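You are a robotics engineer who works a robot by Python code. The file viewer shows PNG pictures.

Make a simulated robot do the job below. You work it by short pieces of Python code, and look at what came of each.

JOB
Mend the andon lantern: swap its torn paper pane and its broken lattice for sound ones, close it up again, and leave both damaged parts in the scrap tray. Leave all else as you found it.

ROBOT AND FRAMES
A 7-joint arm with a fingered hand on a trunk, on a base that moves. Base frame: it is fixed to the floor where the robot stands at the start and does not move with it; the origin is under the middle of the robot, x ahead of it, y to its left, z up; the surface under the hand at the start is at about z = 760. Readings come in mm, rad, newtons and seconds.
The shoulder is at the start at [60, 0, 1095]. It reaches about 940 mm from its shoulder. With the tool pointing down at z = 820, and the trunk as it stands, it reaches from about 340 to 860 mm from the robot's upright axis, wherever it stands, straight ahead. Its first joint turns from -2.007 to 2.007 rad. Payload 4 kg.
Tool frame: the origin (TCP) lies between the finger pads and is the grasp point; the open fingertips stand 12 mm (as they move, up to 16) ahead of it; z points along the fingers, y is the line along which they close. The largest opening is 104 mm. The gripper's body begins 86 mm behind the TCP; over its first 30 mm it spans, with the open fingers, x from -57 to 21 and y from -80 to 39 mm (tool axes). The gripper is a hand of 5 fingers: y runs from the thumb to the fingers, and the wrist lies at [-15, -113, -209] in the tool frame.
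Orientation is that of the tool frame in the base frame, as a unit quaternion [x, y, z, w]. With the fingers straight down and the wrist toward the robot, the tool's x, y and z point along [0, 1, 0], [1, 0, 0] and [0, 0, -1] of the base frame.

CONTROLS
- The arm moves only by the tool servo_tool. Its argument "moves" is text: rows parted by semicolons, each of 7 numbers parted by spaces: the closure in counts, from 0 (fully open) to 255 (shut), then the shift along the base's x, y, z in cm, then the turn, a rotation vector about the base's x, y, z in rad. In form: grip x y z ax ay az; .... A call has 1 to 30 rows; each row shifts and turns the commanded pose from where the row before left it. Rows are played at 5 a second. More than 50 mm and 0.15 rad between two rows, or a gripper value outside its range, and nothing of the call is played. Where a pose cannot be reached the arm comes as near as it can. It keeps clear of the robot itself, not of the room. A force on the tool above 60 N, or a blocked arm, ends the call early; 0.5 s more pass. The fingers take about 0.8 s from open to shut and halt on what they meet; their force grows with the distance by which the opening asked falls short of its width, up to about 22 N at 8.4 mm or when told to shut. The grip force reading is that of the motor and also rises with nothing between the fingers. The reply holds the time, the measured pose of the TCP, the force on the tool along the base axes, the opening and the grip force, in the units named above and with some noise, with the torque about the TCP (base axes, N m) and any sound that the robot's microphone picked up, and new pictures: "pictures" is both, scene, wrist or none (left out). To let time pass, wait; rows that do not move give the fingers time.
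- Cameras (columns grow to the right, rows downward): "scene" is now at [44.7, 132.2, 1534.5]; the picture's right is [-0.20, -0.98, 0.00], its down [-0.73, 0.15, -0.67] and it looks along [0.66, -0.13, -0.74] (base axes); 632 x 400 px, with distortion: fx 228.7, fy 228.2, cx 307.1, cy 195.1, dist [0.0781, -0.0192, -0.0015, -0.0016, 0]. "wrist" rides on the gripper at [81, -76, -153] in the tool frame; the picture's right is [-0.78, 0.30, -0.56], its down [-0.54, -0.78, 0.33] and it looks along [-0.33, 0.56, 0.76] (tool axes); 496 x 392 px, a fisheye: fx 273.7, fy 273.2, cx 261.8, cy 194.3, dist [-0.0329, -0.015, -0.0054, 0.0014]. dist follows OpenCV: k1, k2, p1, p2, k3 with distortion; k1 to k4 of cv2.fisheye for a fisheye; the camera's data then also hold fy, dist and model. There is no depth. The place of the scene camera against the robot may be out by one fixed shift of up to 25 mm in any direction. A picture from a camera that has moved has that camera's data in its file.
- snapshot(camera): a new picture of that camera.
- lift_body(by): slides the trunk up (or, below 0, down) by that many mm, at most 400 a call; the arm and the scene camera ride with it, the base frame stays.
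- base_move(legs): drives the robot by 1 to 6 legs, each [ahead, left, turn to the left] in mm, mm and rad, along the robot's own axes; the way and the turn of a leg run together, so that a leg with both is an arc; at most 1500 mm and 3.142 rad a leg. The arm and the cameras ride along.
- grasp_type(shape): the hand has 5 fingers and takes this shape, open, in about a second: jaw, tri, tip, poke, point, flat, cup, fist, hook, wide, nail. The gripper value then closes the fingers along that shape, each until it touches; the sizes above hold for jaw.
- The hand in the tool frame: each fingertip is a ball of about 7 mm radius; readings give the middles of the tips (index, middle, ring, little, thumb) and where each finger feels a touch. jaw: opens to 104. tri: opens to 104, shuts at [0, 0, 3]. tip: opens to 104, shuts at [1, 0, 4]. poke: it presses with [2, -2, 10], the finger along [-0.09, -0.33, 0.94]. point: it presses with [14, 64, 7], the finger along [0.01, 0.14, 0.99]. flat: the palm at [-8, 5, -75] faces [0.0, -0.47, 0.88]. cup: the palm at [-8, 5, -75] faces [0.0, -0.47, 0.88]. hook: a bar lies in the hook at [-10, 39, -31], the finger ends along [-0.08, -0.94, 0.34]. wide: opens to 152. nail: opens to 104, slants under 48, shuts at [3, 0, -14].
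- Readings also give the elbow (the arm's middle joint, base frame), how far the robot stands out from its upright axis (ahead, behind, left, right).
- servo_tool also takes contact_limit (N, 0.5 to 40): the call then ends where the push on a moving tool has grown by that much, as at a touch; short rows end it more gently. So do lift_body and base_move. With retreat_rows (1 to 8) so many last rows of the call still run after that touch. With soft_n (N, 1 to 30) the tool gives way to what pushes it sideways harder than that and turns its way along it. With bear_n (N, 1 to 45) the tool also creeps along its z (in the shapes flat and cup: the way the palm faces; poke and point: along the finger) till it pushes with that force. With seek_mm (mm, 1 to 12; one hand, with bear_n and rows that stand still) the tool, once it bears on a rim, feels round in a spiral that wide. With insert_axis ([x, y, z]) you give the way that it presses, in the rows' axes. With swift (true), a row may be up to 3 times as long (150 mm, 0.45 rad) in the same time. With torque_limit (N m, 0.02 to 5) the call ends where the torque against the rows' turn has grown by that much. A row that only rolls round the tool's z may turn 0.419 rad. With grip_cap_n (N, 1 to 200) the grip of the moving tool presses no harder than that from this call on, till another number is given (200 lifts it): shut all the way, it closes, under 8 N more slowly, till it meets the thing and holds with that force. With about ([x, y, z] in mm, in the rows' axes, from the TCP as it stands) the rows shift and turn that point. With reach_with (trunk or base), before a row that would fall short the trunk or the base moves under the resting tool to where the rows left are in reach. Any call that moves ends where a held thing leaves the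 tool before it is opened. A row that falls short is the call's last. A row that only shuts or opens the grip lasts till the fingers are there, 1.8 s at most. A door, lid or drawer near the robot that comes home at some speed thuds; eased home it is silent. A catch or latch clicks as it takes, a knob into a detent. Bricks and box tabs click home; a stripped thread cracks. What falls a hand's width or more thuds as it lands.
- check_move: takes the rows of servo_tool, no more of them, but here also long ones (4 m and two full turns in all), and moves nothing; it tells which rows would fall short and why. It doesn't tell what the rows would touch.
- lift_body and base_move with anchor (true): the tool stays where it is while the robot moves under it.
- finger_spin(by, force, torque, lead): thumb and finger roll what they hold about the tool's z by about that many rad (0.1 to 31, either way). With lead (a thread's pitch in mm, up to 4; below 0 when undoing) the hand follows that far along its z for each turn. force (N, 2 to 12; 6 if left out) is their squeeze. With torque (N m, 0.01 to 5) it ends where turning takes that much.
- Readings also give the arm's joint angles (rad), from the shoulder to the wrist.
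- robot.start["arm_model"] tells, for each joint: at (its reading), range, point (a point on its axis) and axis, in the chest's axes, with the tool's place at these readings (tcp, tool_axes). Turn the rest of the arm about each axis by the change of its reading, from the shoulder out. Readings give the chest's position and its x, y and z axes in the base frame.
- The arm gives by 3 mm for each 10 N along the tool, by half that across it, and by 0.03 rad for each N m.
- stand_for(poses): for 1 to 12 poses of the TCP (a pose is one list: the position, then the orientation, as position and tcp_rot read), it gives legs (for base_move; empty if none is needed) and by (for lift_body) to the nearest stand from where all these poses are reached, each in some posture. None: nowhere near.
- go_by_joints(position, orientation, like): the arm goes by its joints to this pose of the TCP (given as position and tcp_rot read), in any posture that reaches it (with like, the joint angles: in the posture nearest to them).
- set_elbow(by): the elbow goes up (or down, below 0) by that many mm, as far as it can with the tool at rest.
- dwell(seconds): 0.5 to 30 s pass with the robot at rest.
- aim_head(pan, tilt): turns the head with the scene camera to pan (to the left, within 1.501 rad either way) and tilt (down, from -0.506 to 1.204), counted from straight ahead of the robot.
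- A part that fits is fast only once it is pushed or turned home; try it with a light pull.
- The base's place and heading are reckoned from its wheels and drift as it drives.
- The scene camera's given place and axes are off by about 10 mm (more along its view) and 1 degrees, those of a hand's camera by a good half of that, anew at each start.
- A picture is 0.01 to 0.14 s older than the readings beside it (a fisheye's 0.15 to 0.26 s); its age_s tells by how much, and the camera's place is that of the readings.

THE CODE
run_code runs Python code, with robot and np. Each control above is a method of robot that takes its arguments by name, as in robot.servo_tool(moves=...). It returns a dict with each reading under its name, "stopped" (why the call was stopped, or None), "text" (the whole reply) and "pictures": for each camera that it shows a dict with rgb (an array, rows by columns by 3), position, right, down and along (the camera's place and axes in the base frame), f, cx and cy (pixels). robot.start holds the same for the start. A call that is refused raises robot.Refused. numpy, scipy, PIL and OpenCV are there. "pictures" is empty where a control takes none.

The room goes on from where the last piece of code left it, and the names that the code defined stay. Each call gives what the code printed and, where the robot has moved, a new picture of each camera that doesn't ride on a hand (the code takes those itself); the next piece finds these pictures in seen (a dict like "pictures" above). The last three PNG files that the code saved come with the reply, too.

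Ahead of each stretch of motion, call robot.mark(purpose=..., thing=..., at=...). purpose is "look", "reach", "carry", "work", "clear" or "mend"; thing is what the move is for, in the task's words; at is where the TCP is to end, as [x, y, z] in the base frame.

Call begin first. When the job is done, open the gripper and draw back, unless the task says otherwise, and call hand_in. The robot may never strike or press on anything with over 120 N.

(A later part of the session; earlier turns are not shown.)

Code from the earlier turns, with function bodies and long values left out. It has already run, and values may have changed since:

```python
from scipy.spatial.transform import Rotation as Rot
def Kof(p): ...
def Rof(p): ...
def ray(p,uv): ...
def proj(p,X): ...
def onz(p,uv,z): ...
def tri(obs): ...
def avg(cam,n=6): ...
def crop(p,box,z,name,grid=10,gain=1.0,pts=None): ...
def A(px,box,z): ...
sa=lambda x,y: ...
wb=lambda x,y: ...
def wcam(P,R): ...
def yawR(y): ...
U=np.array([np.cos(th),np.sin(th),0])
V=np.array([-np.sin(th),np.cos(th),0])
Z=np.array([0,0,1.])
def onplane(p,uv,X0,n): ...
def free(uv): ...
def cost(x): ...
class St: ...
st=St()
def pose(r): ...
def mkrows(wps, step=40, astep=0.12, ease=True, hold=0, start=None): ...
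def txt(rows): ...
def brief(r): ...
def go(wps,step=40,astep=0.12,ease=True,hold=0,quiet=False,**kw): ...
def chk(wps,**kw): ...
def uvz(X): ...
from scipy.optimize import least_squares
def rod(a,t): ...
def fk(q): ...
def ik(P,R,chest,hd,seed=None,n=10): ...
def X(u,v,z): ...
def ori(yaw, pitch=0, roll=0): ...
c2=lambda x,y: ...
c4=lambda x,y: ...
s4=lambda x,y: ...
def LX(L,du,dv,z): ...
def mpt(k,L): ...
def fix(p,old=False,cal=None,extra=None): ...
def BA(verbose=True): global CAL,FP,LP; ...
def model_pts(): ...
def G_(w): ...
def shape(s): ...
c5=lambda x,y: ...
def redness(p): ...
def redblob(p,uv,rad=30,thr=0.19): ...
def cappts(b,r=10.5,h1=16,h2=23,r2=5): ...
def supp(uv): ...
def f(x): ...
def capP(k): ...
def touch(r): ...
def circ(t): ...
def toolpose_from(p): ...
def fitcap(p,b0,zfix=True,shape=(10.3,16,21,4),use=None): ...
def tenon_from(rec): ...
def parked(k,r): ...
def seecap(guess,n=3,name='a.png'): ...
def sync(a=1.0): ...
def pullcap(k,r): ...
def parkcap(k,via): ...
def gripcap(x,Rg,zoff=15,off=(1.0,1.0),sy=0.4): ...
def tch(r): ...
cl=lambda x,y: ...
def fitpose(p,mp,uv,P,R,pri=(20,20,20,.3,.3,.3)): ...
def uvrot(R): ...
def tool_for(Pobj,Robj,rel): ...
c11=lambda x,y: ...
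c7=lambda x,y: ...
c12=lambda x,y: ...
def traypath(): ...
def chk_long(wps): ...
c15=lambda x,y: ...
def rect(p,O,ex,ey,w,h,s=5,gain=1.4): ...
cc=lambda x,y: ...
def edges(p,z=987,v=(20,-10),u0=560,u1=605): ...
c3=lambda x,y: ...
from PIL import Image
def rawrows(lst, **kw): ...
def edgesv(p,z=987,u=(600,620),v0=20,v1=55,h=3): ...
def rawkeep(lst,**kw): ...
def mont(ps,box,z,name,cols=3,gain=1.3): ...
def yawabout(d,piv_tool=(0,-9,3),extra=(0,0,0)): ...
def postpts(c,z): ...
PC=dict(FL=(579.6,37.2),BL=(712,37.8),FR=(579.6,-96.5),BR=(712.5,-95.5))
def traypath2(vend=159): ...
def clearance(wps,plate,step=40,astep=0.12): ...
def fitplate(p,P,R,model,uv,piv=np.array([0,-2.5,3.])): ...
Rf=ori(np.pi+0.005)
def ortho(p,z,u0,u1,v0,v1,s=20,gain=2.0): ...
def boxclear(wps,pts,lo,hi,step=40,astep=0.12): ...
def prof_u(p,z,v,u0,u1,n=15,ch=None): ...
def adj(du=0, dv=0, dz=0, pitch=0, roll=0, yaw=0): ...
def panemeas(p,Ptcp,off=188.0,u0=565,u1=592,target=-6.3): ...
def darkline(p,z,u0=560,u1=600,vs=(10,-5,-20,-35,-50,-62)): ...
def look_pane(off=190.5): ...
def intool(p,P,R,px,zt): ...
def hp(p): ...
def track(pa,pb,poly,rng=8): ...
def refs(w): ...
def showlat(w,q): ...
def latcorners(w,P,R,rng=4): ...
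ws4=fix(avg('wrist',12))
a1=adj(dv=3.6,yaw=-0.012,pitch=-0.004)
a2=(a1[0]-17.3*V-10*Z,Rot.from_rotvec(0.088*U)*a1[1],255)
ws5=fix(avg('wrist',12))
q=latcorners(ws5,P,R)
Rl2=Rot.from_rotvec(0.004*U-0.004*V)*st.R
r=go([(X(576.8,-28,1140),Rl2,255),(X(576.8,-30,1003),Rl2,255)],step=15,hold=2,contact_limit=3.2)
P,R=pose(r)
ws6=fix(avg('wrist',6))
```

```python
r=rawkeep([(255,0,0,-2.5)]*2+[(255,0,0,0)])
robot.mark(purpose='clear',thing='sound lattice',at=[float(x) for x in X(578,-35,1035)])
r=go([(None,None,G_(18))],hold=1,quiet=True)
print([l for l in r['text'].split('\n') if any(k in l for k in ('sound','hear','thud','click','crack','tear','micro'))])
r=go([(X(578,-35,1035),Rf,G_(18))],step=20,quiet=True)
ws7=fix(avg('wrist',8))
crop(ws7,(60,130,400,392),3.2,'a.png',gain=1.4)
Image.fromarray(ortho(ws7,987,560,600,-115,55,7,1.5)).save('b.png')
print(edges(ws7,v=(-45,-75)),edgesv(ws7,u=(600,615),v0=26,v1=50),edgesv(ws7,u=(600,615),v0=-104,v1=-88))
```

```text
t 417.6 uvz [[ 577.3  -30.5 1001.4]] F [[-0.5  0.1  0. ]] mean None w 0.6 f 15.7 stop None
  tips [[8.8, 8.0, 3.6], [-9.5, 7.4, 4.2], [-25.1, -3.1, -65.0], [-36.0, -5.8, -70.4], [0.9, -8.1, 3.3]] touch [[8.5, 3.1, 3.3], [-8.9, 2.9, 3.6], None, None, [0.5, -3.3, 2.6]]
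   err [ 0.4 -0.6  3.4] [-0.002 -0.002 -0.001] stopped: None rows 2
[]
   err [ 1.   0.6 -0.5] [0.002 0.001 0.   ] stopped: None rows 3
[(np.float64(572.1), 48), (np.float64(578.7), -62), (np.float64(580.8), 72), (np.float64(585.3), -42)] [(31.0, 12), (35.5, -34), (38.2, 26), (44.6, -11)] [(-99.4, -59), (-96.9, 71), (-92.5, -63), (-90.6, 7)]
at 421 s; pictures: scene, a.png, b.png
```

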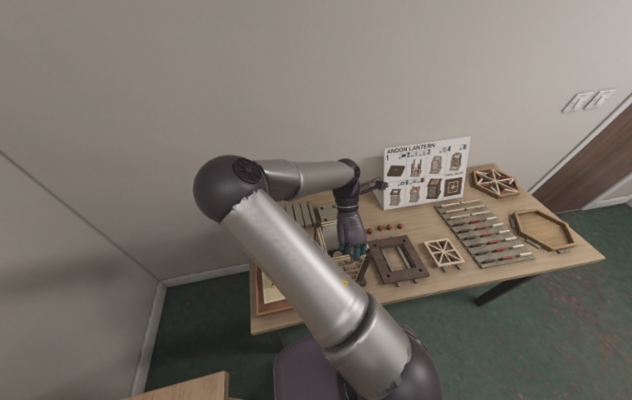

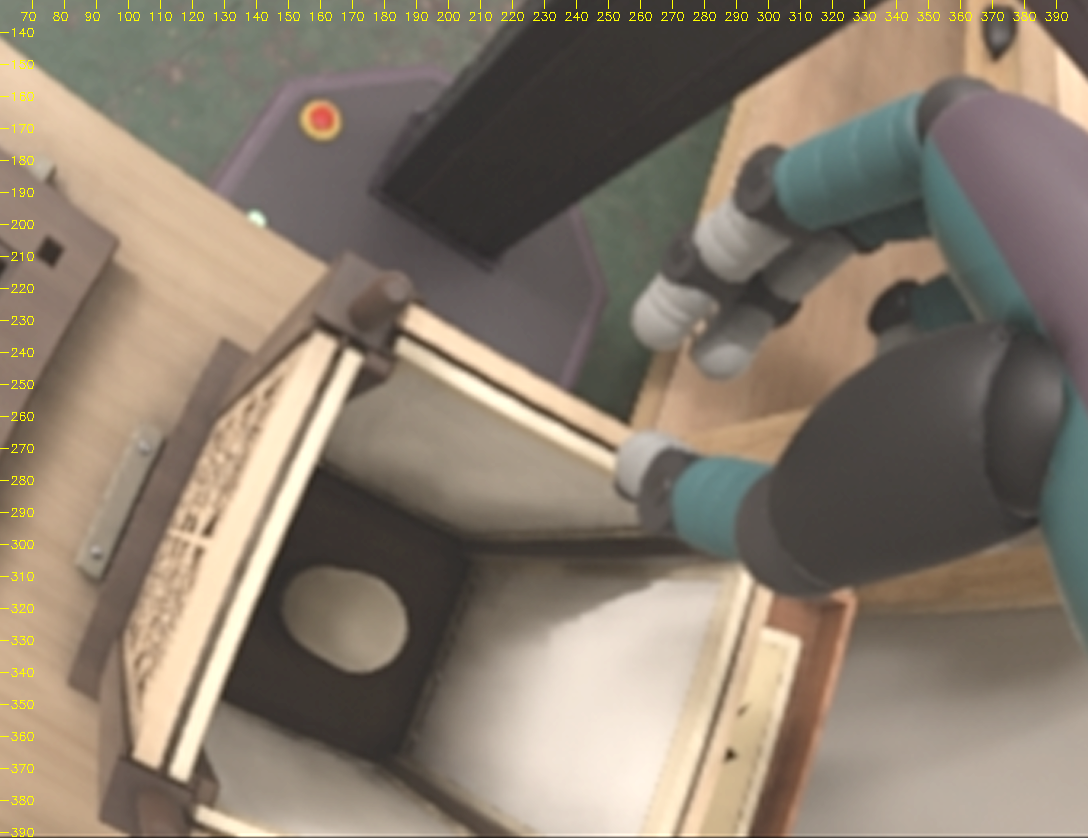

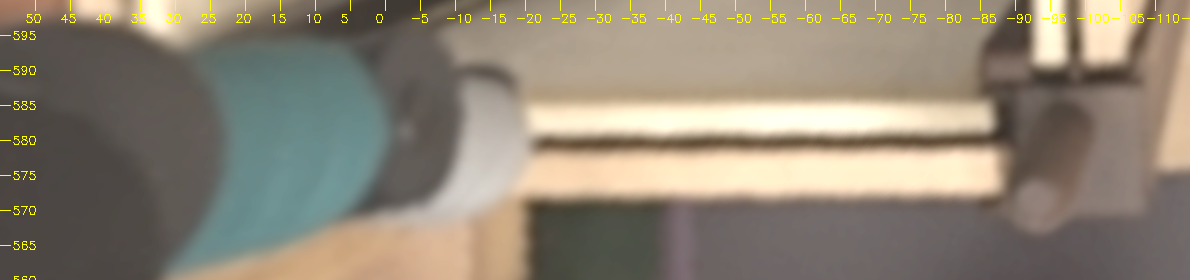

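```python
Pfr=np.array([504.0,-375.8,778.1]); print(uvz(Pfr))
path=[(X(600,-70,1075),ori(2.3),G_(30)),(X(625,-130,1085),ori(1.2),G_(50)),(X(620,-185,1070),ori(0.25),G_(70))]
path2=[(X(590,-260,950),ori(0.05),G_(80)),(X(565,-276.7,830),ori(0.005),G_(80)),(Pfr,ori(0.005),G_(80))]
chk_long(path+path2)
robot.mark(purpose='reach',thing='top frame',at=[float(x) for x in Pfr])
r=go(path,hold=1)
wt1=fix(avg('wrist',10))
ten=np.array([X(*c,1010) for c in PC.values()])
crop(wt1,(30,80,330,360),3.7,'a.png',gain=1.5,pts=ten)
```

```text
[[ 564.5 -276.7  778.1]]
every row is in reach
fingertips at the last pose, as now bent (base frame): [[522.0, -371.0, 775.0], [519.0, -389.0, 775.0], [493.0, -400.0, 835.0], [490.0, -410.0, 841.0], [488.0, -373.0, 776.0]]
time_s: 426.5 | position: [575.5, -297.6, 1069.6] | tcp_rot: [0.685, 0.729, -0.002, 0.003] | ft_force: [0.6, 0.7, 0.4] | wrist_torque: [0.01, -0.01, -0.01] | grip_width: 69.0 | finger_force: 0.1 | fingertips: [[8.3, 41.9, 4.3], [-7.6, 42.7, 4.0], [-25.2, -7.3, -56.3], [-36.8, -8.4, -62.0], [-0.4, -42.5, 3.2]] | joint angles: [-0.131, 0.902, -1.269, 2.072, -1.477, -1.353, 0.969] | elbow: [555.4, -30.1, 1451.7] | joints allow a turn about the tool's z of: [1.571, -5.061]
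   err [ 0.1 -1.7 -0.4] [-0.007 -0.002 -0.003] stopped: None rows 27
at 427 s; pictures: scene, a.png
```

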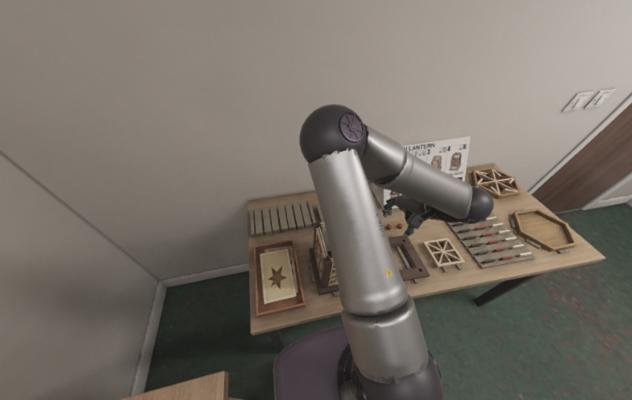

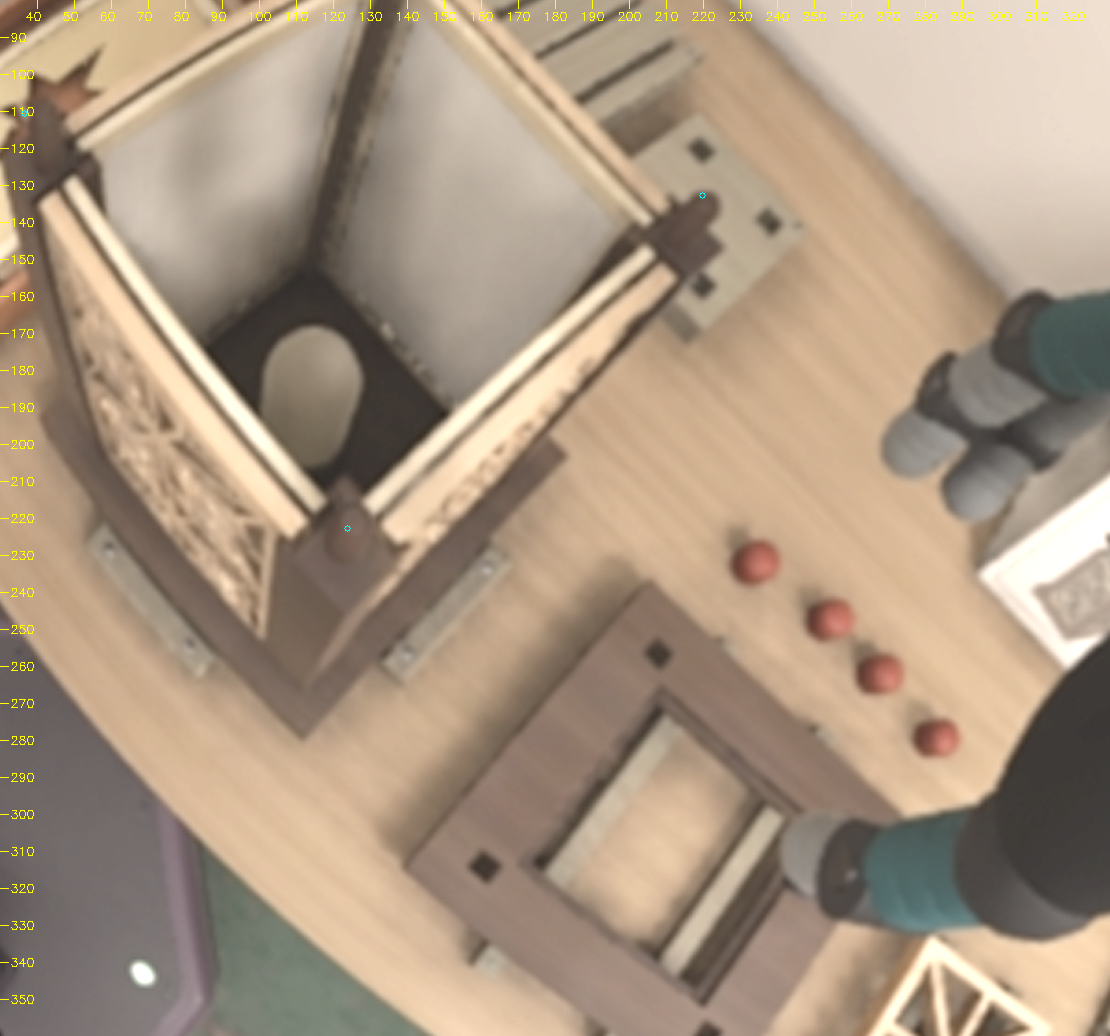

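```python
Image.fromarray(np.hstack([ortho(wt1,987,555,735,-120,60,4,1.7),ortho(wt1,1010,555,735,-120,60,4,1.7)])).save('a.png')
Image.fromarray(ortho(wt1,783,535,740,-385,-180,5,1.5)).save('b.png')
print(uvz(wt1['position']))
print(edges(wt1,v=(-10,-50),u0=565,u1=590),edges(wt1,v=(-10,-50),u0=700,u1=728))
print(edgesv(wt1,u=(600,620),v0=26,v1=50),edgesv(wt1,u=(675,695),v0=26,v1=50))
print(edgesv(wt1,u=(600,620),v0=-110,v1=-86),edgesv(wt1,u=(675,695),v0=-110,v1=-86))
```

```text
[[ 526.5 -115.9 1217.4]]
[(np.float64(574.3), 18), (np.float64(580.6), -43), (np.float64(582.8), 58), (np.float64(587.3), -53)] [(np.float64(702.1), -4), (np.float64(709.1), 7), (np.float64(713.5), -20), (np.float64(716.4), 19), (np.float64(722.6), -12)]
[(30.1, 13), (34.5, -40), (37.0, 34), (43.3, -13), (46.2, 3)] [(28.7, 12), (33.0, -31), (35.7, 29), (41.9, -20)]
[(-109.0, -3), (-107.6, -6), (-105.8, 18), (-99.2, -30), (-96.7, 38), (-92.3, -58), (-90.1, 3)] [(-107.3, 31), (-100.0, -37), (-97.6, 43), (-93.0, -47), (-88.7, 13)]
at 427 s; pictures: a.png, b.png
```

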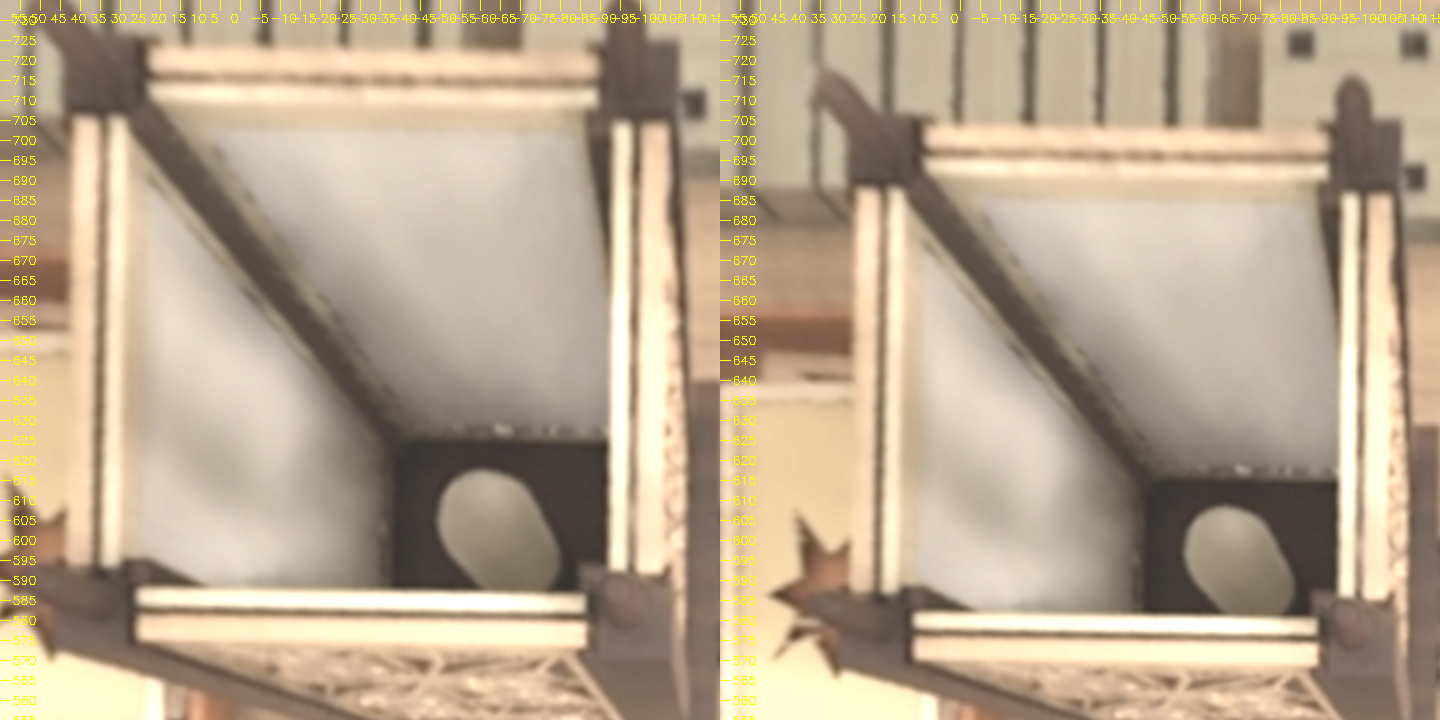

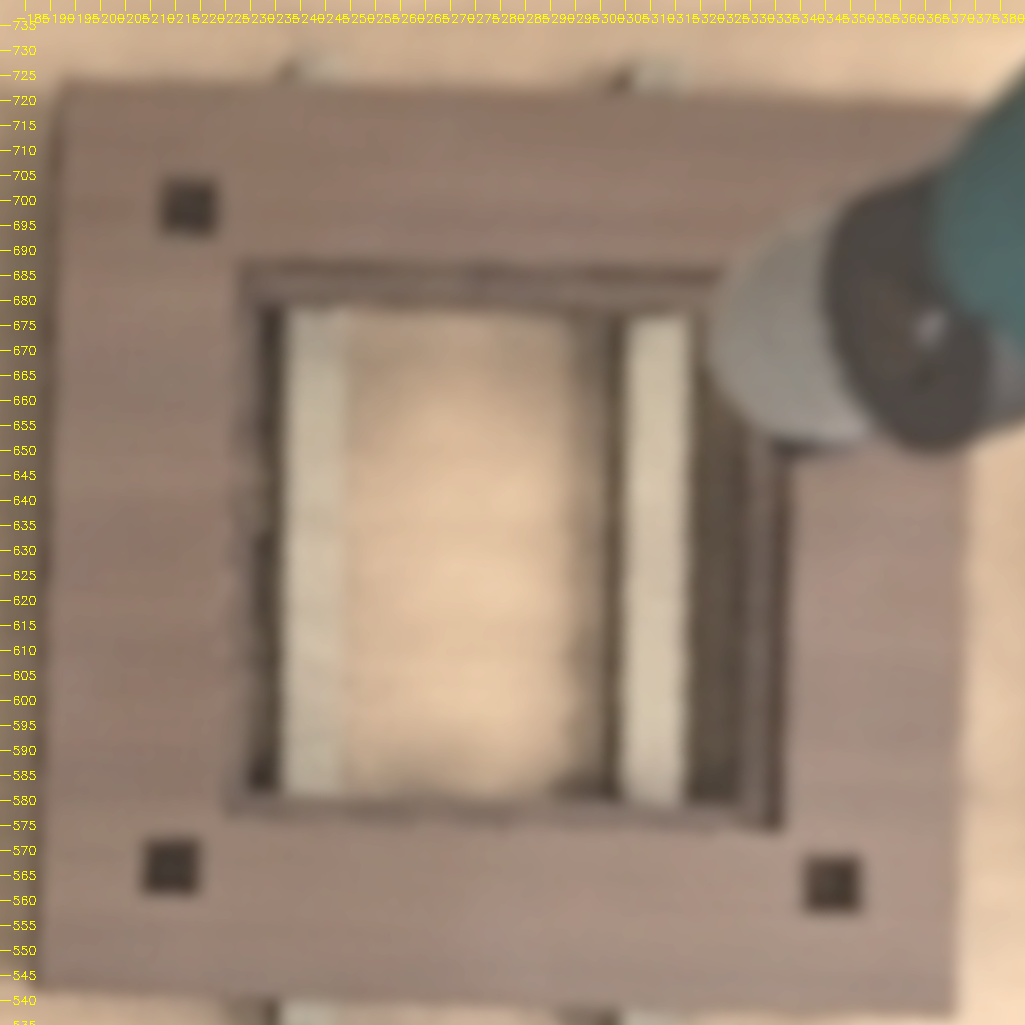

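```python
shape('jaw')
Rfr=ori(-0.008)
path2=[(X(595,-250,960),ori(0.06),G_(85)),(X(566,-273,840),Rfr,G_(72)),(X(564.3,-273,805),Rfr,G_(72))]
r=go(path2,hold=1)
P,R=pose(r); print(uvz(P))
wt2=fix(avg('wrist',8))
Image.fromarray(ortho(wt2,783,530,735,-385,-180,5,1.5)).save('b.png')
chk_long([(X(564.3,-273,778),Rfr,255),(X(564.3,-273,900),Rfr,255),(X(570,-250,1030),Rfr,255),(X(578,-100,1050),Rfr,255),(X(578,-22,1030),ori(0.005),255),(X(578,-22,994),ori(0.005),255)])
```

```text
time_s: 427.4 | position: [575.5, -297.8, 1069.5] | tcp_rot: [0.686, 0.728, -0.002, 0.004] | ft_force: [0.5, 0.6, 0.5] | wrist_torque: [-0.02, 0.0, -0.01] | grip_width: 98.2 | finger_force: 0.0 | fingertips: [[5.6, 57.3, 2.8], [-11.5, 59.2, 4.6], [-27.9, 48.6, 2.1], [-44.2, 50.4, -14.6], [0.1, -59.2, 2.3]] | joint angles: [-0.133, 0.902, -1.269, 2.072, -1.475, -1.351, 0.967] | elbow: [555.4, -30.1, 1451.7]
time_s: 430.7 | position: [507.6, -371.0, 804.3] | tcp_rot: [0.773, 0.634, 0.0, -0.002] | ft_force: [-0.1, 0.1, -0.2] | wrist_torque: [0.03, 0.01, -0.02] | grip_width: 73.1 | finger_force: 0.0 | fingertips: [[6.5, 43.3, 4.2], [-10.5, 42.7, 4.1], [-26.4, 44.2, 0.7], [-42.4, 44.9, -12.9], [-0.4, -44.0, 3.1]] | joint angles: [0.347, 1.522, -0.796, 1.82, -0.867, -1.274, 0.656] | elbow: [579.1, -192.6, 1257.8] | joints allow a turn about the tool's z of: [4.538, -4.538]
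   err [ 3.1  1.1 -0.7] [ 0.003  0.003 -0.004] stopped: None rows 10
[[ 567.2 -271.3  804.3]]
every row is in reach
fingertips at the last pose, as now bent (base frame): [[608.0, -131.0, 990.0], [605.0, -147.0, 990.0], [603.0, -163.0, 994.0], [601.0, -179.0, 1007.0], [521.0, -121.0, 991.0]]
at 431 s; pictures: scene, b.png
```

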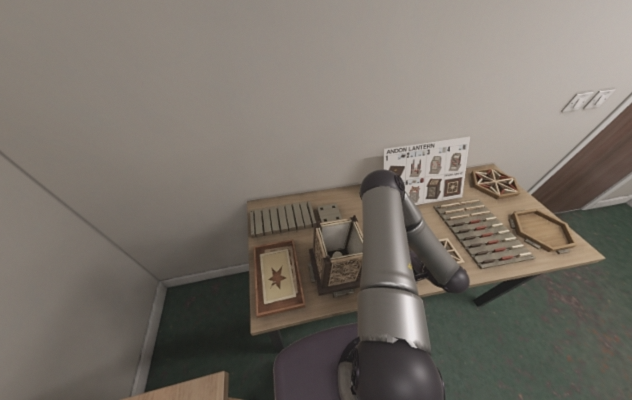

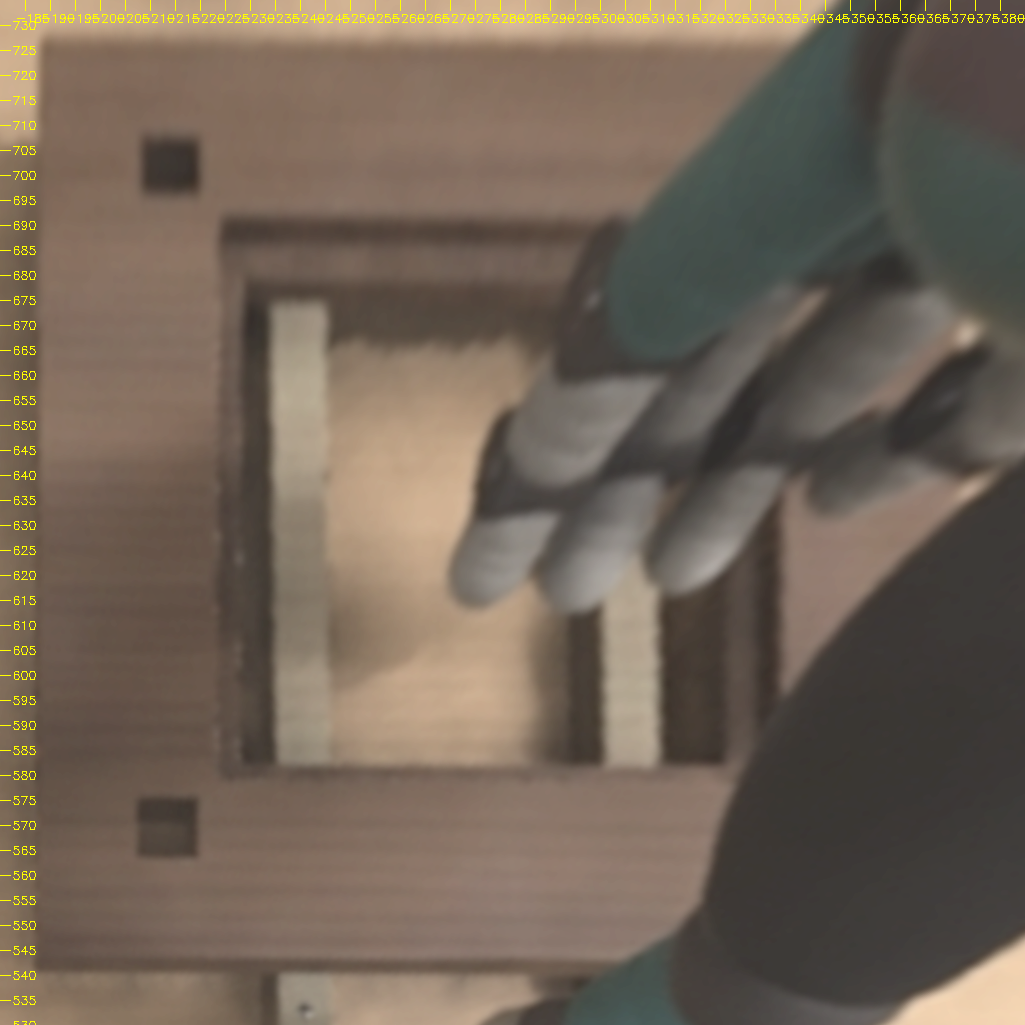

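```python
r=go([(X(562.3,-274,778.8),Rfr,G_(66))],step=9,hold=1,contact_limit=4,quiet=True)
print(uvz(pose(r)[0]))
r=rawkeep([(255,0,0,0)]*3,grip_cap_n=22)
robot.mark(purpose='carry',thing='top frame',at=[float(x) for x in X(575,-24,994.5)])
r=rawkeep([(255,0,0,3),(255,0,0,8),(255,0,0,14),(255,0,0,14),(255,0,0,8),(255,0,0,0)])
P,R=pose(r)
wt3=fix(avg('wrist',8))
Image.fromarray(ortho(wt3,uvz(P)[0,2]+4.7,530,735,-385,-180,5,1.5)).save('b.png')
```

```text
err [ 0.7 -0.1  0.6] [ 0.003  0.003 -0.004] stopped: None rows 5
[[ 563.  -274.   779.4]]
t 434.2 uvz [[ 562.9 -273.7  779.4]] F [[-0.1  0.9  0.2]] mean [[-0.   0.1 -0.1]] w 33.2 f 21.9 stop None
  tips [[5.4, 23.2, 3.7], [-11.1, 23.5, 3.4], [-27.7, 23.4, 1.1], [-43.0, 19.8, -12.3], [1.2, -27.0, 2.7]] touch [[6.0, 19.6, 4.5], [-11.5, 18.4, 4.1], [-27.4, 18.4, 2.9], None, [1.1, -21.8, 3.4]]
t 435.6 uvz [[ 563.2 -274.7  828.1]] F [[ 0.4 -0.4 -2.2]] mean None w 32.7 f 22.2 stop None
  tips [[5.4, 23.2, 3.7], [-10.8, 25.4, 3.9], [-27.6, 21.0, -0.3], [-43.0, 19.8, -12.3], [0.4, -26.9, 3.2]] touch [[5.7, 19.8, 3.4], [-10.8, 19.6, 4.6], [-29.9, 20.0, 7.7], None, [0.4, -22.2, 3.0]]
at 436 s; pictures: scene, b.png
```

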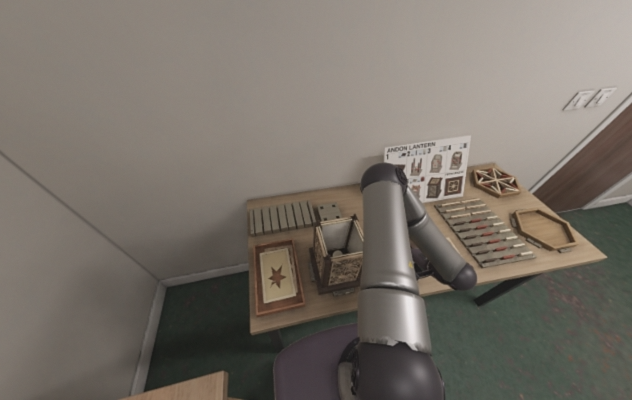

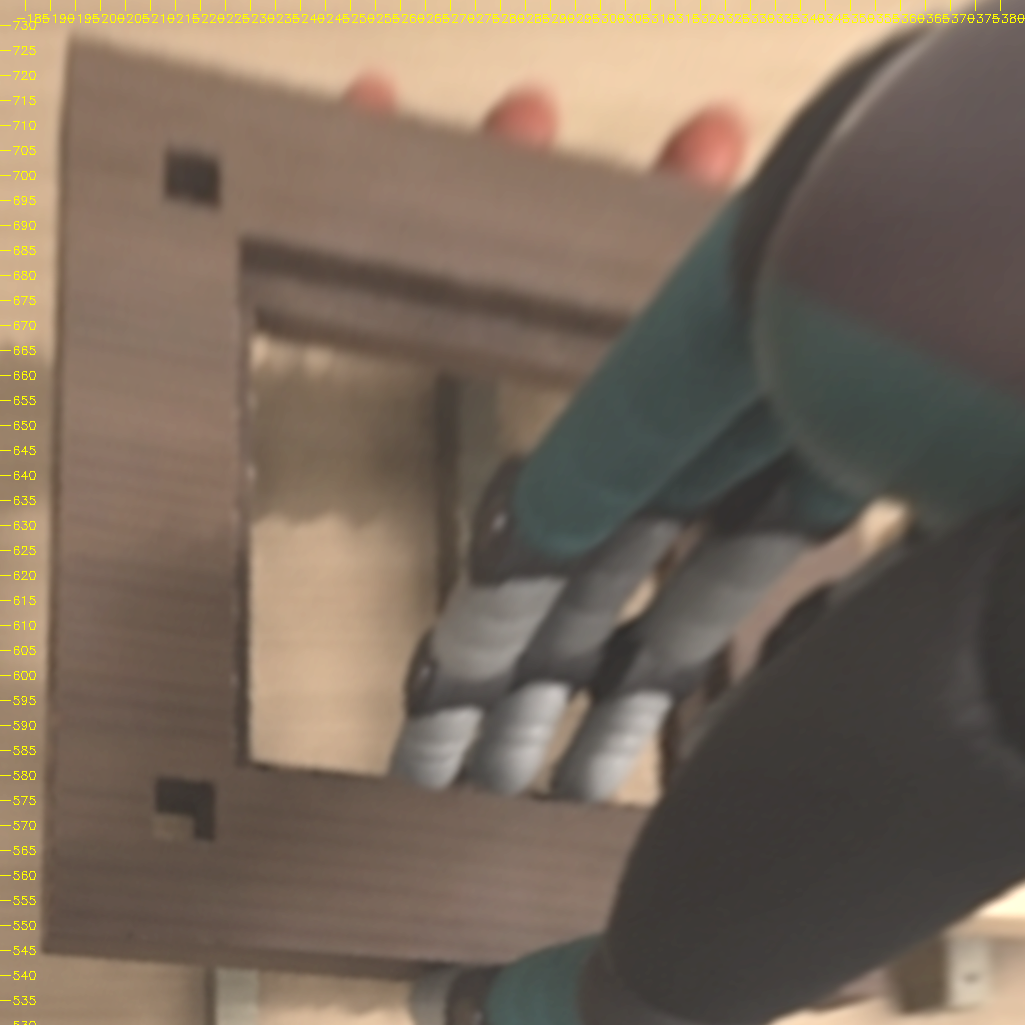

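```python
zz=uvz(P)[0,2]+4.7
def o2px(w,z,u0,u1,v0,v1,s,pts): return proj(w,np.array([X(u1-y/s,v1-x/s,z) for x,y in pts]))
uvf=o2px(wt3,zz,530,735,-385,-180,5,[(185,808),(192,177),(70,37),(43,951),(241,237),(680,182)])
FM=np.array([[-66.2,66.2,0],[66.2,66.2,0],[91,91,0],[-91,91,0],[56,56,0]],float)
def fitframe(w,model,uv,C0,yaw0=0):
    def f(x):
        Rm=Rot.from_rotvec(x[3:]); q=Rm.apply(model)+x[:3]
        return (proj(w,q[:,:1]*U+q[:,1:2]*V+q[:,2:]*Z)-uv).ravel()
    s=least_squares(f,np.r_[C0,0,0,yaw0]); return s.x,s.fun
x,res=fitframe(wt3,FM,uvf[:5],[635,-281,zz]); print(x.round(3),res.round(1))
Rm=Rot.from_rotvec(x[3:]); print((Rm.apply([[a,b,-10] for a in(-91,91) for b in(-91,91)])+x[:3]).round(1))
print(uvz(P))
```

```text
[ 6.24565e+02 -2.81043e+02  8.40342e+02  6.80000e-02  1.01000e-01
 -3.40000e-02] [-0.6  2.8  0.1 -0.4 -1.2  0.6  0.6 -2.   1.  -1.1]
[[ 529.7 -368.3  833.7]
 [ 536.5 -186.8  845.7]
 [ 710.6 -373.9  815.1]
 [ 717.5 -192.4  827.1]]
[[ 563.2 -274.7  828.1]]
at 436 s; pictures: none, as the robot has not moved
```

```python
def fitframe(w,model,uv,lines,C0,prior=None,x0=None):
    # lines: (pixel, axis 0/1, value) point lies on top plane at local coordinate axis=value
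    def f(x):
        Rm=Rot.from_rotvec(x[3:]); q=Rm.apply(model)+x[:3]
        res=list((proj(w,q[:,:1]*U+q[:,1:2]*V+q[:,2:]*Z)-uv).ravel())
        n=Rm.apply([0,0,1]); nb=n[0]*U+n[1]*V+n[2]*Z
        for px,ax,val in lines:
            p=uvz(onplane(w,px,X(*x[:3]),nb))[0] if False else None
            pb=onplane(w,px,X(*x[:3]),nb).ravel(); p=np.array([pb@U,pb@V,pb[2]])
            res.append((Rm.inv().apply(p-x[:3])[ax]-val)*1.3)
        if prior is not None:
            for pt,ax,val,wt in prior: res.append((Rm.inv().apply(pt-x[:3])[ax]-val)*wt)
        return np.array(res)
    s=least_squares(f,np.r_[C0,0,0,0] if x0 is None else x0); return s.x,s.fun
lp=o2px(wt3,zz,530,735,-385,-180,5,[(680,182),(590,964),(625,318),(400,112),(300,957)])
def tu(P,R,t): pb=P+R.apply(t); return np.array([pb@U,pb@V,pb[2]])
x,res=fitframe(wt3,FM,uvf[:5],[(lp[0],0,91),(lp[1],0,-91),(lp[2],0,56),(lp[3],0,91),(lp[4],0,-91)],[633,-281,zz],prior=[(tu(P,R,[0.4,-22.2,3]),0,-91,0.5)])
print(x.round(3),res.round(1))
Rm=Rot.from_rotvec(x[3:]); print((Rm.apply([[a,b,-10] for a in(-91,91) for b in(-91,91)])+x[:3]).round(1))
for t in tch(st.last): print(Rm.inv().apply(tu(P,R,t)-x[:3]).round(1))
crop(wt3,(120,60,400,380),3.2,'a.png',gain=1.5,pts=np.array([X(*p) for p in Rm.apply(FM)+x[:3]]))
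```

```text
[ 6.30510e+02 -2.81540e+02  8.29577e+02  1.23000e-01  6.20000e-02
 -2.60000e-02] [-1.9  2.2 -0.9 -0.5 -0.6 -0.2  4.2 -2.9 -0.7 -0.9 -0.6  3.9 -1.3  1.
 -0.2  0.9]
[[ 536.4 -368.6  814.4]
 [ 541.8 -188.   836.5]
 [ 718.  -372.6  802.8]
 [ 723.4 -192.   825. ]]
[-47.2  10.2  -9.2]
[-47.3  -6.4  -8.4]
[-46.5 -25.7  -9.1]
[-89.1   4.3 -10.7]
at 436 s; pictures: a.png
```

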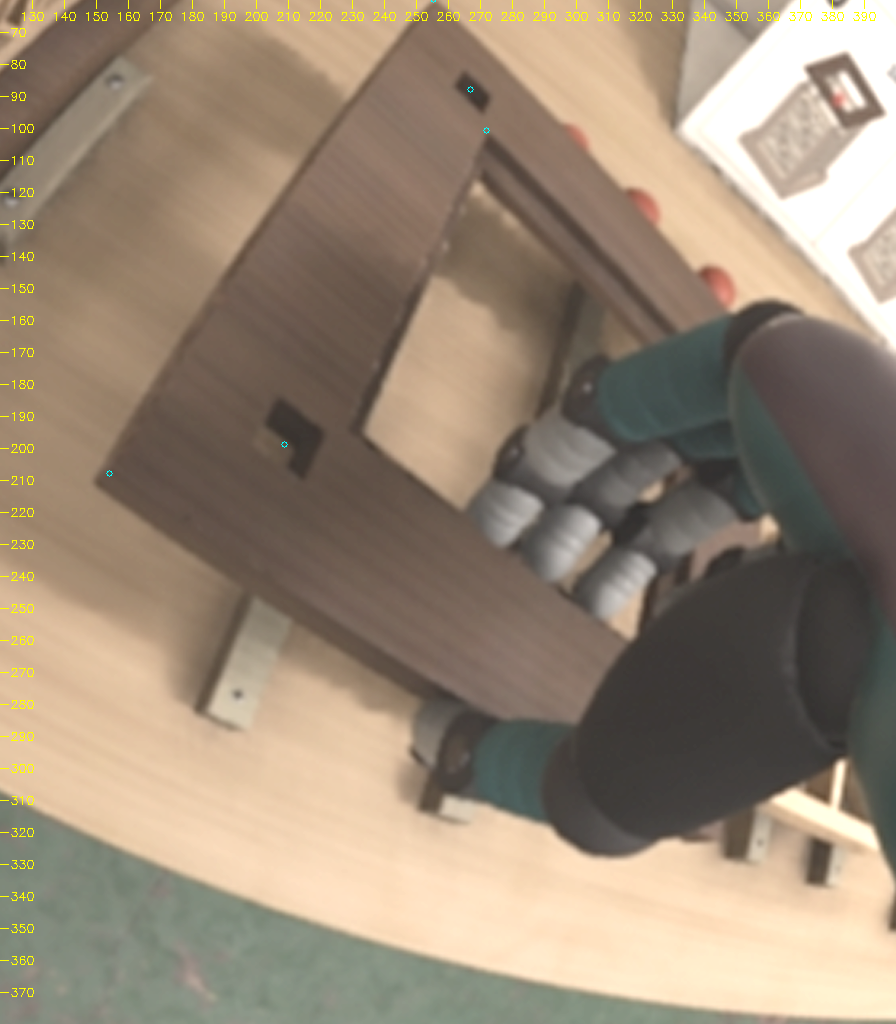

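```python
robot.mark(purpose='mend',thing='top frame',at=[float(x) for x in X(563,-273.5,778)])
Rlev=Rot.from_rotvec(-0.125*U-0.06*V+0.015*Z)*st.R
r=go([(X(563.5,-274,800),Rlev,255)],step=10,astep=0.04,quiet=True)
r=go([(X(563.5,-274,777),Rlev,255)],step=3,ease=False,contact_limit=3.0,quiet=True)
print(uvz(pose(r)[0]),r['ft_force'])
r=go([(None,None,G_(58))],hold=1,quiet=True)
Rf2=Rot.from_rotvec(0.06*U)*ori(-0.005)
r=go([(X(563.5,-273,778.3),Rf2,G_(58))],step=3,astep=0.06,hold=2,contact_limit=4)
P,R=pose(r); print(uvz(P)); print(uvz(P+R.apply(r['fingertips'])))
wt4=fix(avg('wrist',8))
Image.fromarray(ortho(wt4,783,530,735,-385,-180,5,1.5)).save('b.png')
```

```text
err [ 2.3 -1.3  0.5] [-0.003  0.001  0.   ] stopped: None rows 5
   err [ 0.9 -0.4  4. ] [-0.003  0.001 -0.001] stopped: stopped in row 8: the force on the tool changed by as much as was asked; the commanded pose now lies on the row's line, as far along as the tool got rows 8
[[ 564.5 -274.2  781. ]] [0.2, 0.8, -0.6]
   err [ 0.4 -0.7 -1.4] [ 0.001  0.001 -0.002] stopped: None rows 2
time_s: 442.5 | position: [503.8, -371.9, 778.0] | tcp_rot: [0.771, 0.637, 0.024, -0.021] | ft_force: [-0.1, -0.8, 0.5] | mean force: [0.41, -0.05, -0.21] | wrist_torque: [0.02, 0.0, -0.01] | grip_width: 58.0 | finger_force: 0.0 | fingertips: [[5.8, 36.7, 4.1], [-11.7, 37.3, 4.3], [-27.5, 37.1, -0.1], [-42.6, 37.4, -12.0], [0.4, -36.5, 3.2]] | joint angles: [0.415, 1.559, -0.763, 1.74, -0.92, -1.278, 0.682] | elbow: [565.5, -212.4, 1237.9] | joints allow a turn about the tool's z of: [4.538, -4.538]
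   err [ 0.1  0.1 -0.3] [0.004 0.001 0.   ] stopped: None rows 7
[[ 563.6 -272.9  778. ]]
[[ 600.3 -267.   774.2]
 [ 600.8 -284.5  772.9]
 [ 600.6 -300.5  776.3]
 [ 600.8 -316.3  787.2]
 [ 527.1 -272.1  774.9]]
at 443 s; pictures: scene, b.png
```

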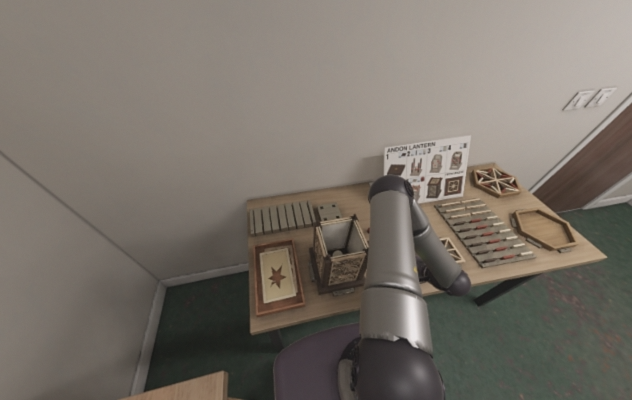

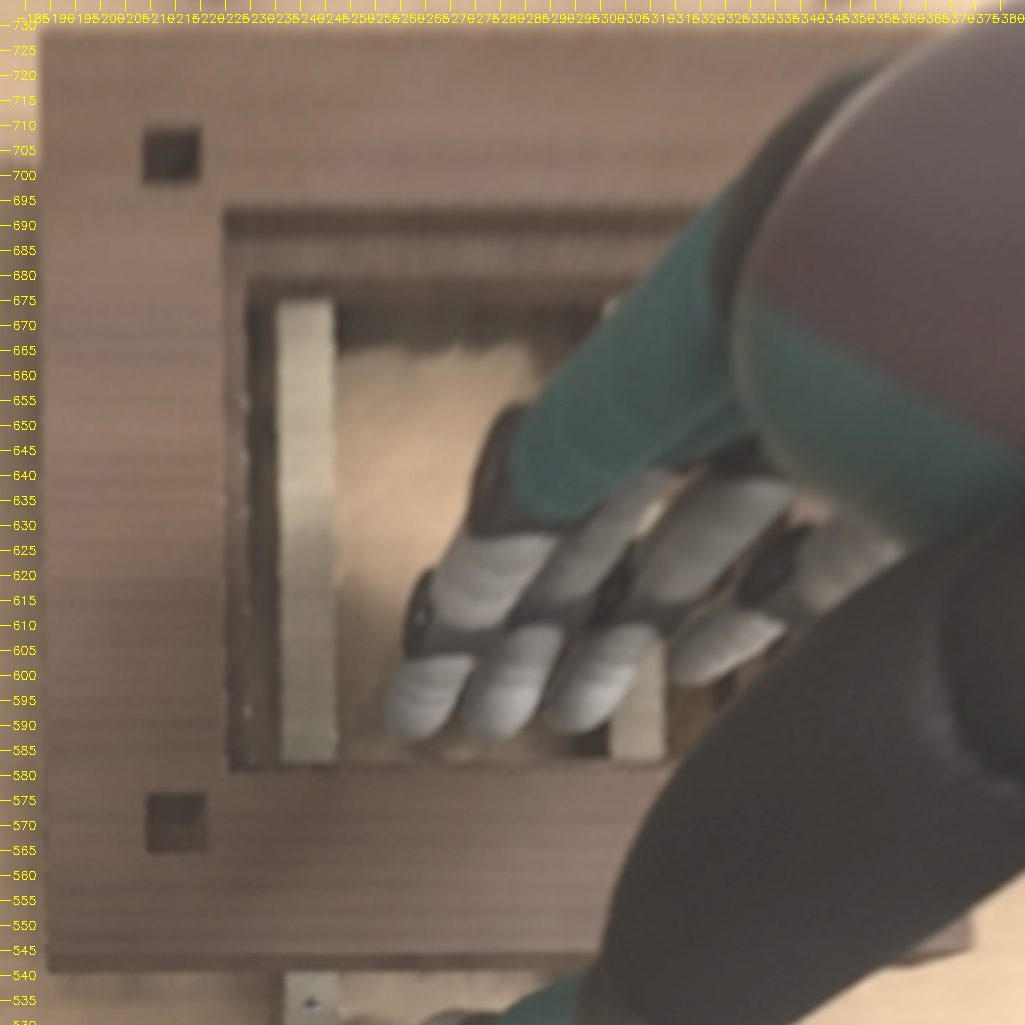

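```python
r=rawkeep([(255,0,0,0)]*3,grip_cap_n=22)
robot.mark(purpose='carry',thing='top frame',at=[float(x) for x in X(575,-24,994.5)])
r=rawkeep([(255,0,0,3),(255,0,0,8),(255,0,0,14),(255,0,0,14),(255,0,0,8),(255,0,0,0)])
P,R=pose(r); zz=uvz(P)[0,2]+5
wt5=fix(avg('wrist',8))
Image.fromarray(ortho(wt5,zz,530,735,-385,-180,5,1.5)).save('b.png')
```

```text
t 444.2 uvz [[ 563.8 -272.7  778. ]] F [[ 1.1 -0.2  1.1]] mean [[ 0.   0.1 -0.1]] w 34.0 f 22.0 stop None
  tips [[5.4, 24.0, 4.5], [-11.7, 25.9, 4.6], [-26.9, 25.5, -0.1], [-41.5, 22.0, -11.9], [0.6, -27.6, 2.7]] touch [[5.5, 19.9, 4.2], [-11.2, 19.8, 3.4], [-26.5, 20.5, 0.0], None, [-0.8, -21.8, 4.2]]
t 445.7 uvz [[ 563.4 -272.3  824.3]] F [[ 0.2 -0.4 -1.3]] mean None w 33.2 f 22.2 stop None
  tips [[7.0, 23.6, 4.1], [-11.7, 25.9, 4.6], [-26.9, 25.5, -0.1], [-41.5, 22.0, -11.9], [0.6, -27.6, 2.7]] touch [[6.3, 19.6, 3.6], [-11.6, 20.0, 3.9], [-26.8, 20.1, 0.1], None, [-0.4, -21.8, 2.8]]
at 446 s; pictures: scene, b.png
```

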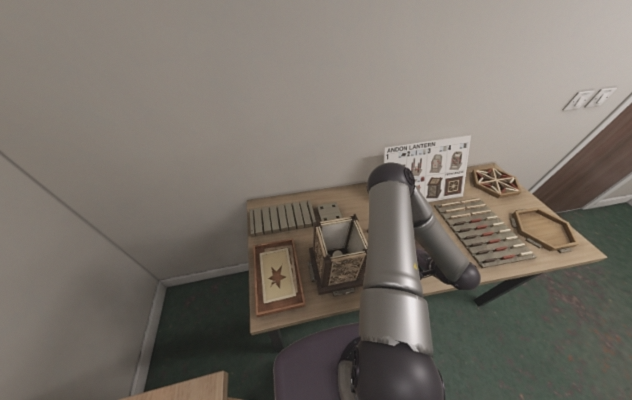

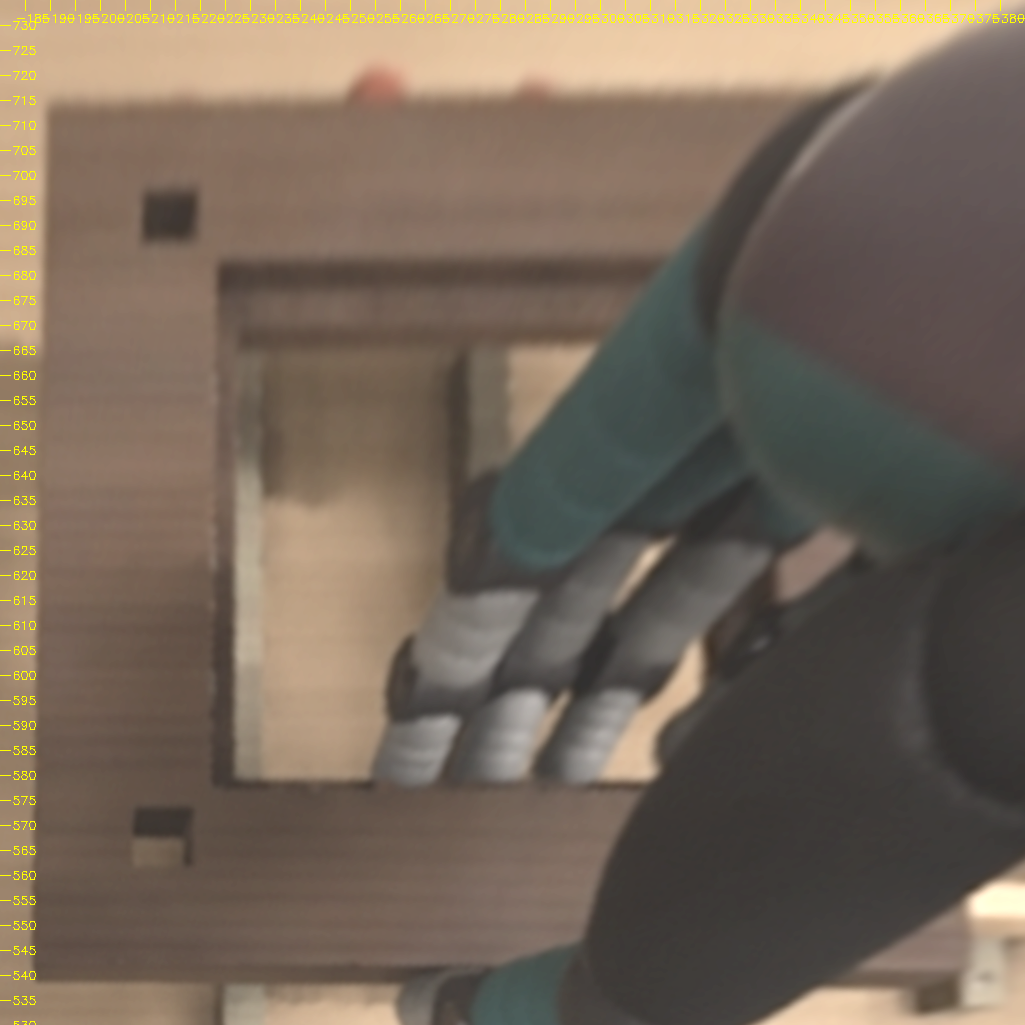

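```python
uvf=o2px(wt5,zz,530,735,-385,-180,5,[(162,837),(170,215),(47,101),(35,981),(219,261)])
FM2=np.array([[-66.3,66.3,0],[66.3,66.3,0],[91,91,0],[-91,91,-10],[56,56,0]],float)
lp=o2px(wt5,zz,530,735,-385,-180,5,[(800,91),(640,257),(300,965),(42,500)])
x,res=fitframe(wt5,FM2,uvf,[(lp[0],0,91),(lp[1],0,56),(lp[2],0,-91),(lp[3],1,91)],[633,-281,zz])
print(x.round(3),res.round(1))
def frame_rel(x,P,R):
    Rb=Rot.from_matrix(np.column_stack([U,V,Z]))
    return R.inv().apply(X(*x[:3])-P), R.inv()*Rb*Rot.from_rotvec(x[3:])
relF=frame_rel(x,P,R); print(relF[0].round(1))
for t in tch(st.last): print(Rot.from_rotvec(x[3:]).inv().apply(tu(P,R,t)-x[:3]).round(1))
Rb=Rot.from_matrix(np.column_stack([U,V,Z]))
def tool_for_frame(c,yaw=0.0,pitch=0.0):
    Ro=Rb*Rot.from_rotvec([0,-pitch,yaw]); Rt_=Ro*relF[1].inv(); return X(*c)-Rt_.apply(relF[0]),Rt_
Pa_,Ra_=tool_for_frame((646,-165,1045),0.003); Pb_,Rb_=tool_for_frame((646,-30,1030),0.003); Pc_,_=tool_for_frame((646,-30,997),0.003)
print(uvz(Pa_),uvz(Pb_),uvz(Pc_))
path=[(X(565,-272,960),Ra_,255),(X(569,-250,1035),Ra_,255),(Pa_,Ra_,255)]
fp=np.array([relF[0]+relF[1].apply([a,b,-10]) for a in np.linspace(-91,91,8) for b in np.linspace(-91,91,8)])
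print(boxclear(path,fp,(565,-110,760),(726,50,1011)))
chk_long(path+[(Pb_,Rb_,255),(Pc_,Rb_,255)])
```

```text
[ 6.30660e+02 -2.79334e+02  8.30200e+02 -2.20000e-02  5.40000e-02
 -1.80000e-02] [-0.5  0.5 -0.2 -0.5  0.3  0.7  0.1 -0.1 -0.  -0.4  0.5 -0.8 -0.2  0.1]
[-6.2 67.3 -6.7]
[-47.3  12.8 -11.5]
[-46.6  -5.  -13.3]
[-46.5 -20.5 -10.8]
[-88.6   5.6 -13.3]
[[ 579.  -159.2 1035.6]] [[ 579.   -24.2 1020.6]] [[579.  -24.2 987.6]]
24.0
every row is in reach
fingertips at the last pose, as now bent (base frame): [[589.0, -128.0, 984.0], [587.0, -145.0, 983.0], [584.0, -161.0, 985.0], [578.0, -177.0, 996.0], [538.0, -126.0, 982.0]]
at 446 s; pictures: scene
```

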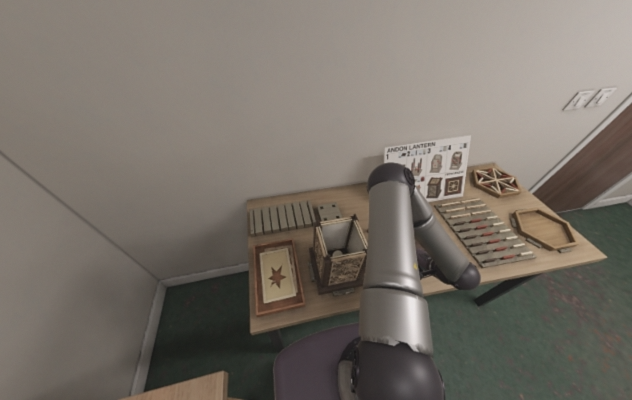

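```python
def priors(P,R,r):
    t=r['touch']; pr=[(tu(P,R,t[4]),0,-91,1.0)]+[(tu(P,R,t[i]),0,-49.3,0.6) for i in (0,1,2) if t[i] is not None]
    return pr
x,res=fitframe(wt5,FM2,uvf,[(lp[0],0,91),(lp[1],0,56),(lp[2],0,-91),(lp[3],1,91)],[633,-281,zz],prior=priors(P,R,st.last))
print(x.round(3),res.round(1)); relF=frame_rel(x,P,R); print(relF[0].round(1))
Pa_,Ra_=tool_for_frame((646,-165,1045),0.003)
path=[(X(565,-272,960),Ra_,255),(X(569,-250,1035),Ra_,255),(Pa_,Ra_,255)]
r=go(path,step=30,hold=1)
P,R=pose(r); print(uvz(P))
wt6=fix(avg('wrist',10))
Image.fromarray(np.hstack([ortho(wt6,987,555,735,-70,60,5,1.7),ortho(wt6,1010,555,735,-70,60,5,1.7)])).save('a.png')
crop(wt6,(40,20,400,340),3,'b.png',gain=1.5,pts=np.vstack([ten,P+R.apply(relF[0]+relF[1].apply(FM2))]))
```

```text
[ 6.32406e+02 -2.79465e+02  8.27604e+02 -1.90000e-02  3.70000e-02
 -1.60000e-02] [-1.   0.6 -0.4 -0.6  0.4  0.4  1.  -0.3 -0.4 -0.4  0.2 -0.3 -0.5  0.3
  0.4 -0.   0.4  0.5]
[-6.5 69.  -4.1]
time_s: 448.7 | position: [537.0, -259.4, 1039.4] | tcp_rot: [0.765, 0.642, 0.04, -0.015] | ft_force: [0.4, -0.3, -0.6] | wrist_torque: [0.06, 0.12, -0.01] | grip_width: 33.2 | finger_force: 21.9 | fingertips: [[6.1, 24.5, 4.7], [-12.0, 24.8, 3.7], [-26.9, 25.5, -0.1], [-41.5, 22.0, -11.9], [-0.9, -27.3, 3.0]] | touch: [[5.5, 20.5, 3.4], [-11.8, 19.4, 4.0], [-26.9, 19.7, 0.4], -, [-0.1, -22.0, 2.9]] | joint angles: [-0.141, 0.888, -1.253, 2.29, -1.346, -1.321, 0.974] | elbow: [551.0, -25.2, 1450.7] | joints allow a turn about the tool's z of: [1.047, -5.236]
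   err [-0.9  3.1  0.1] [-0.     0.003 -0.003] stopped: None rows 13
[[ 575.6 -156.2 1039.4]]
at 449 s; pictures: scene, a.png, b.png
```

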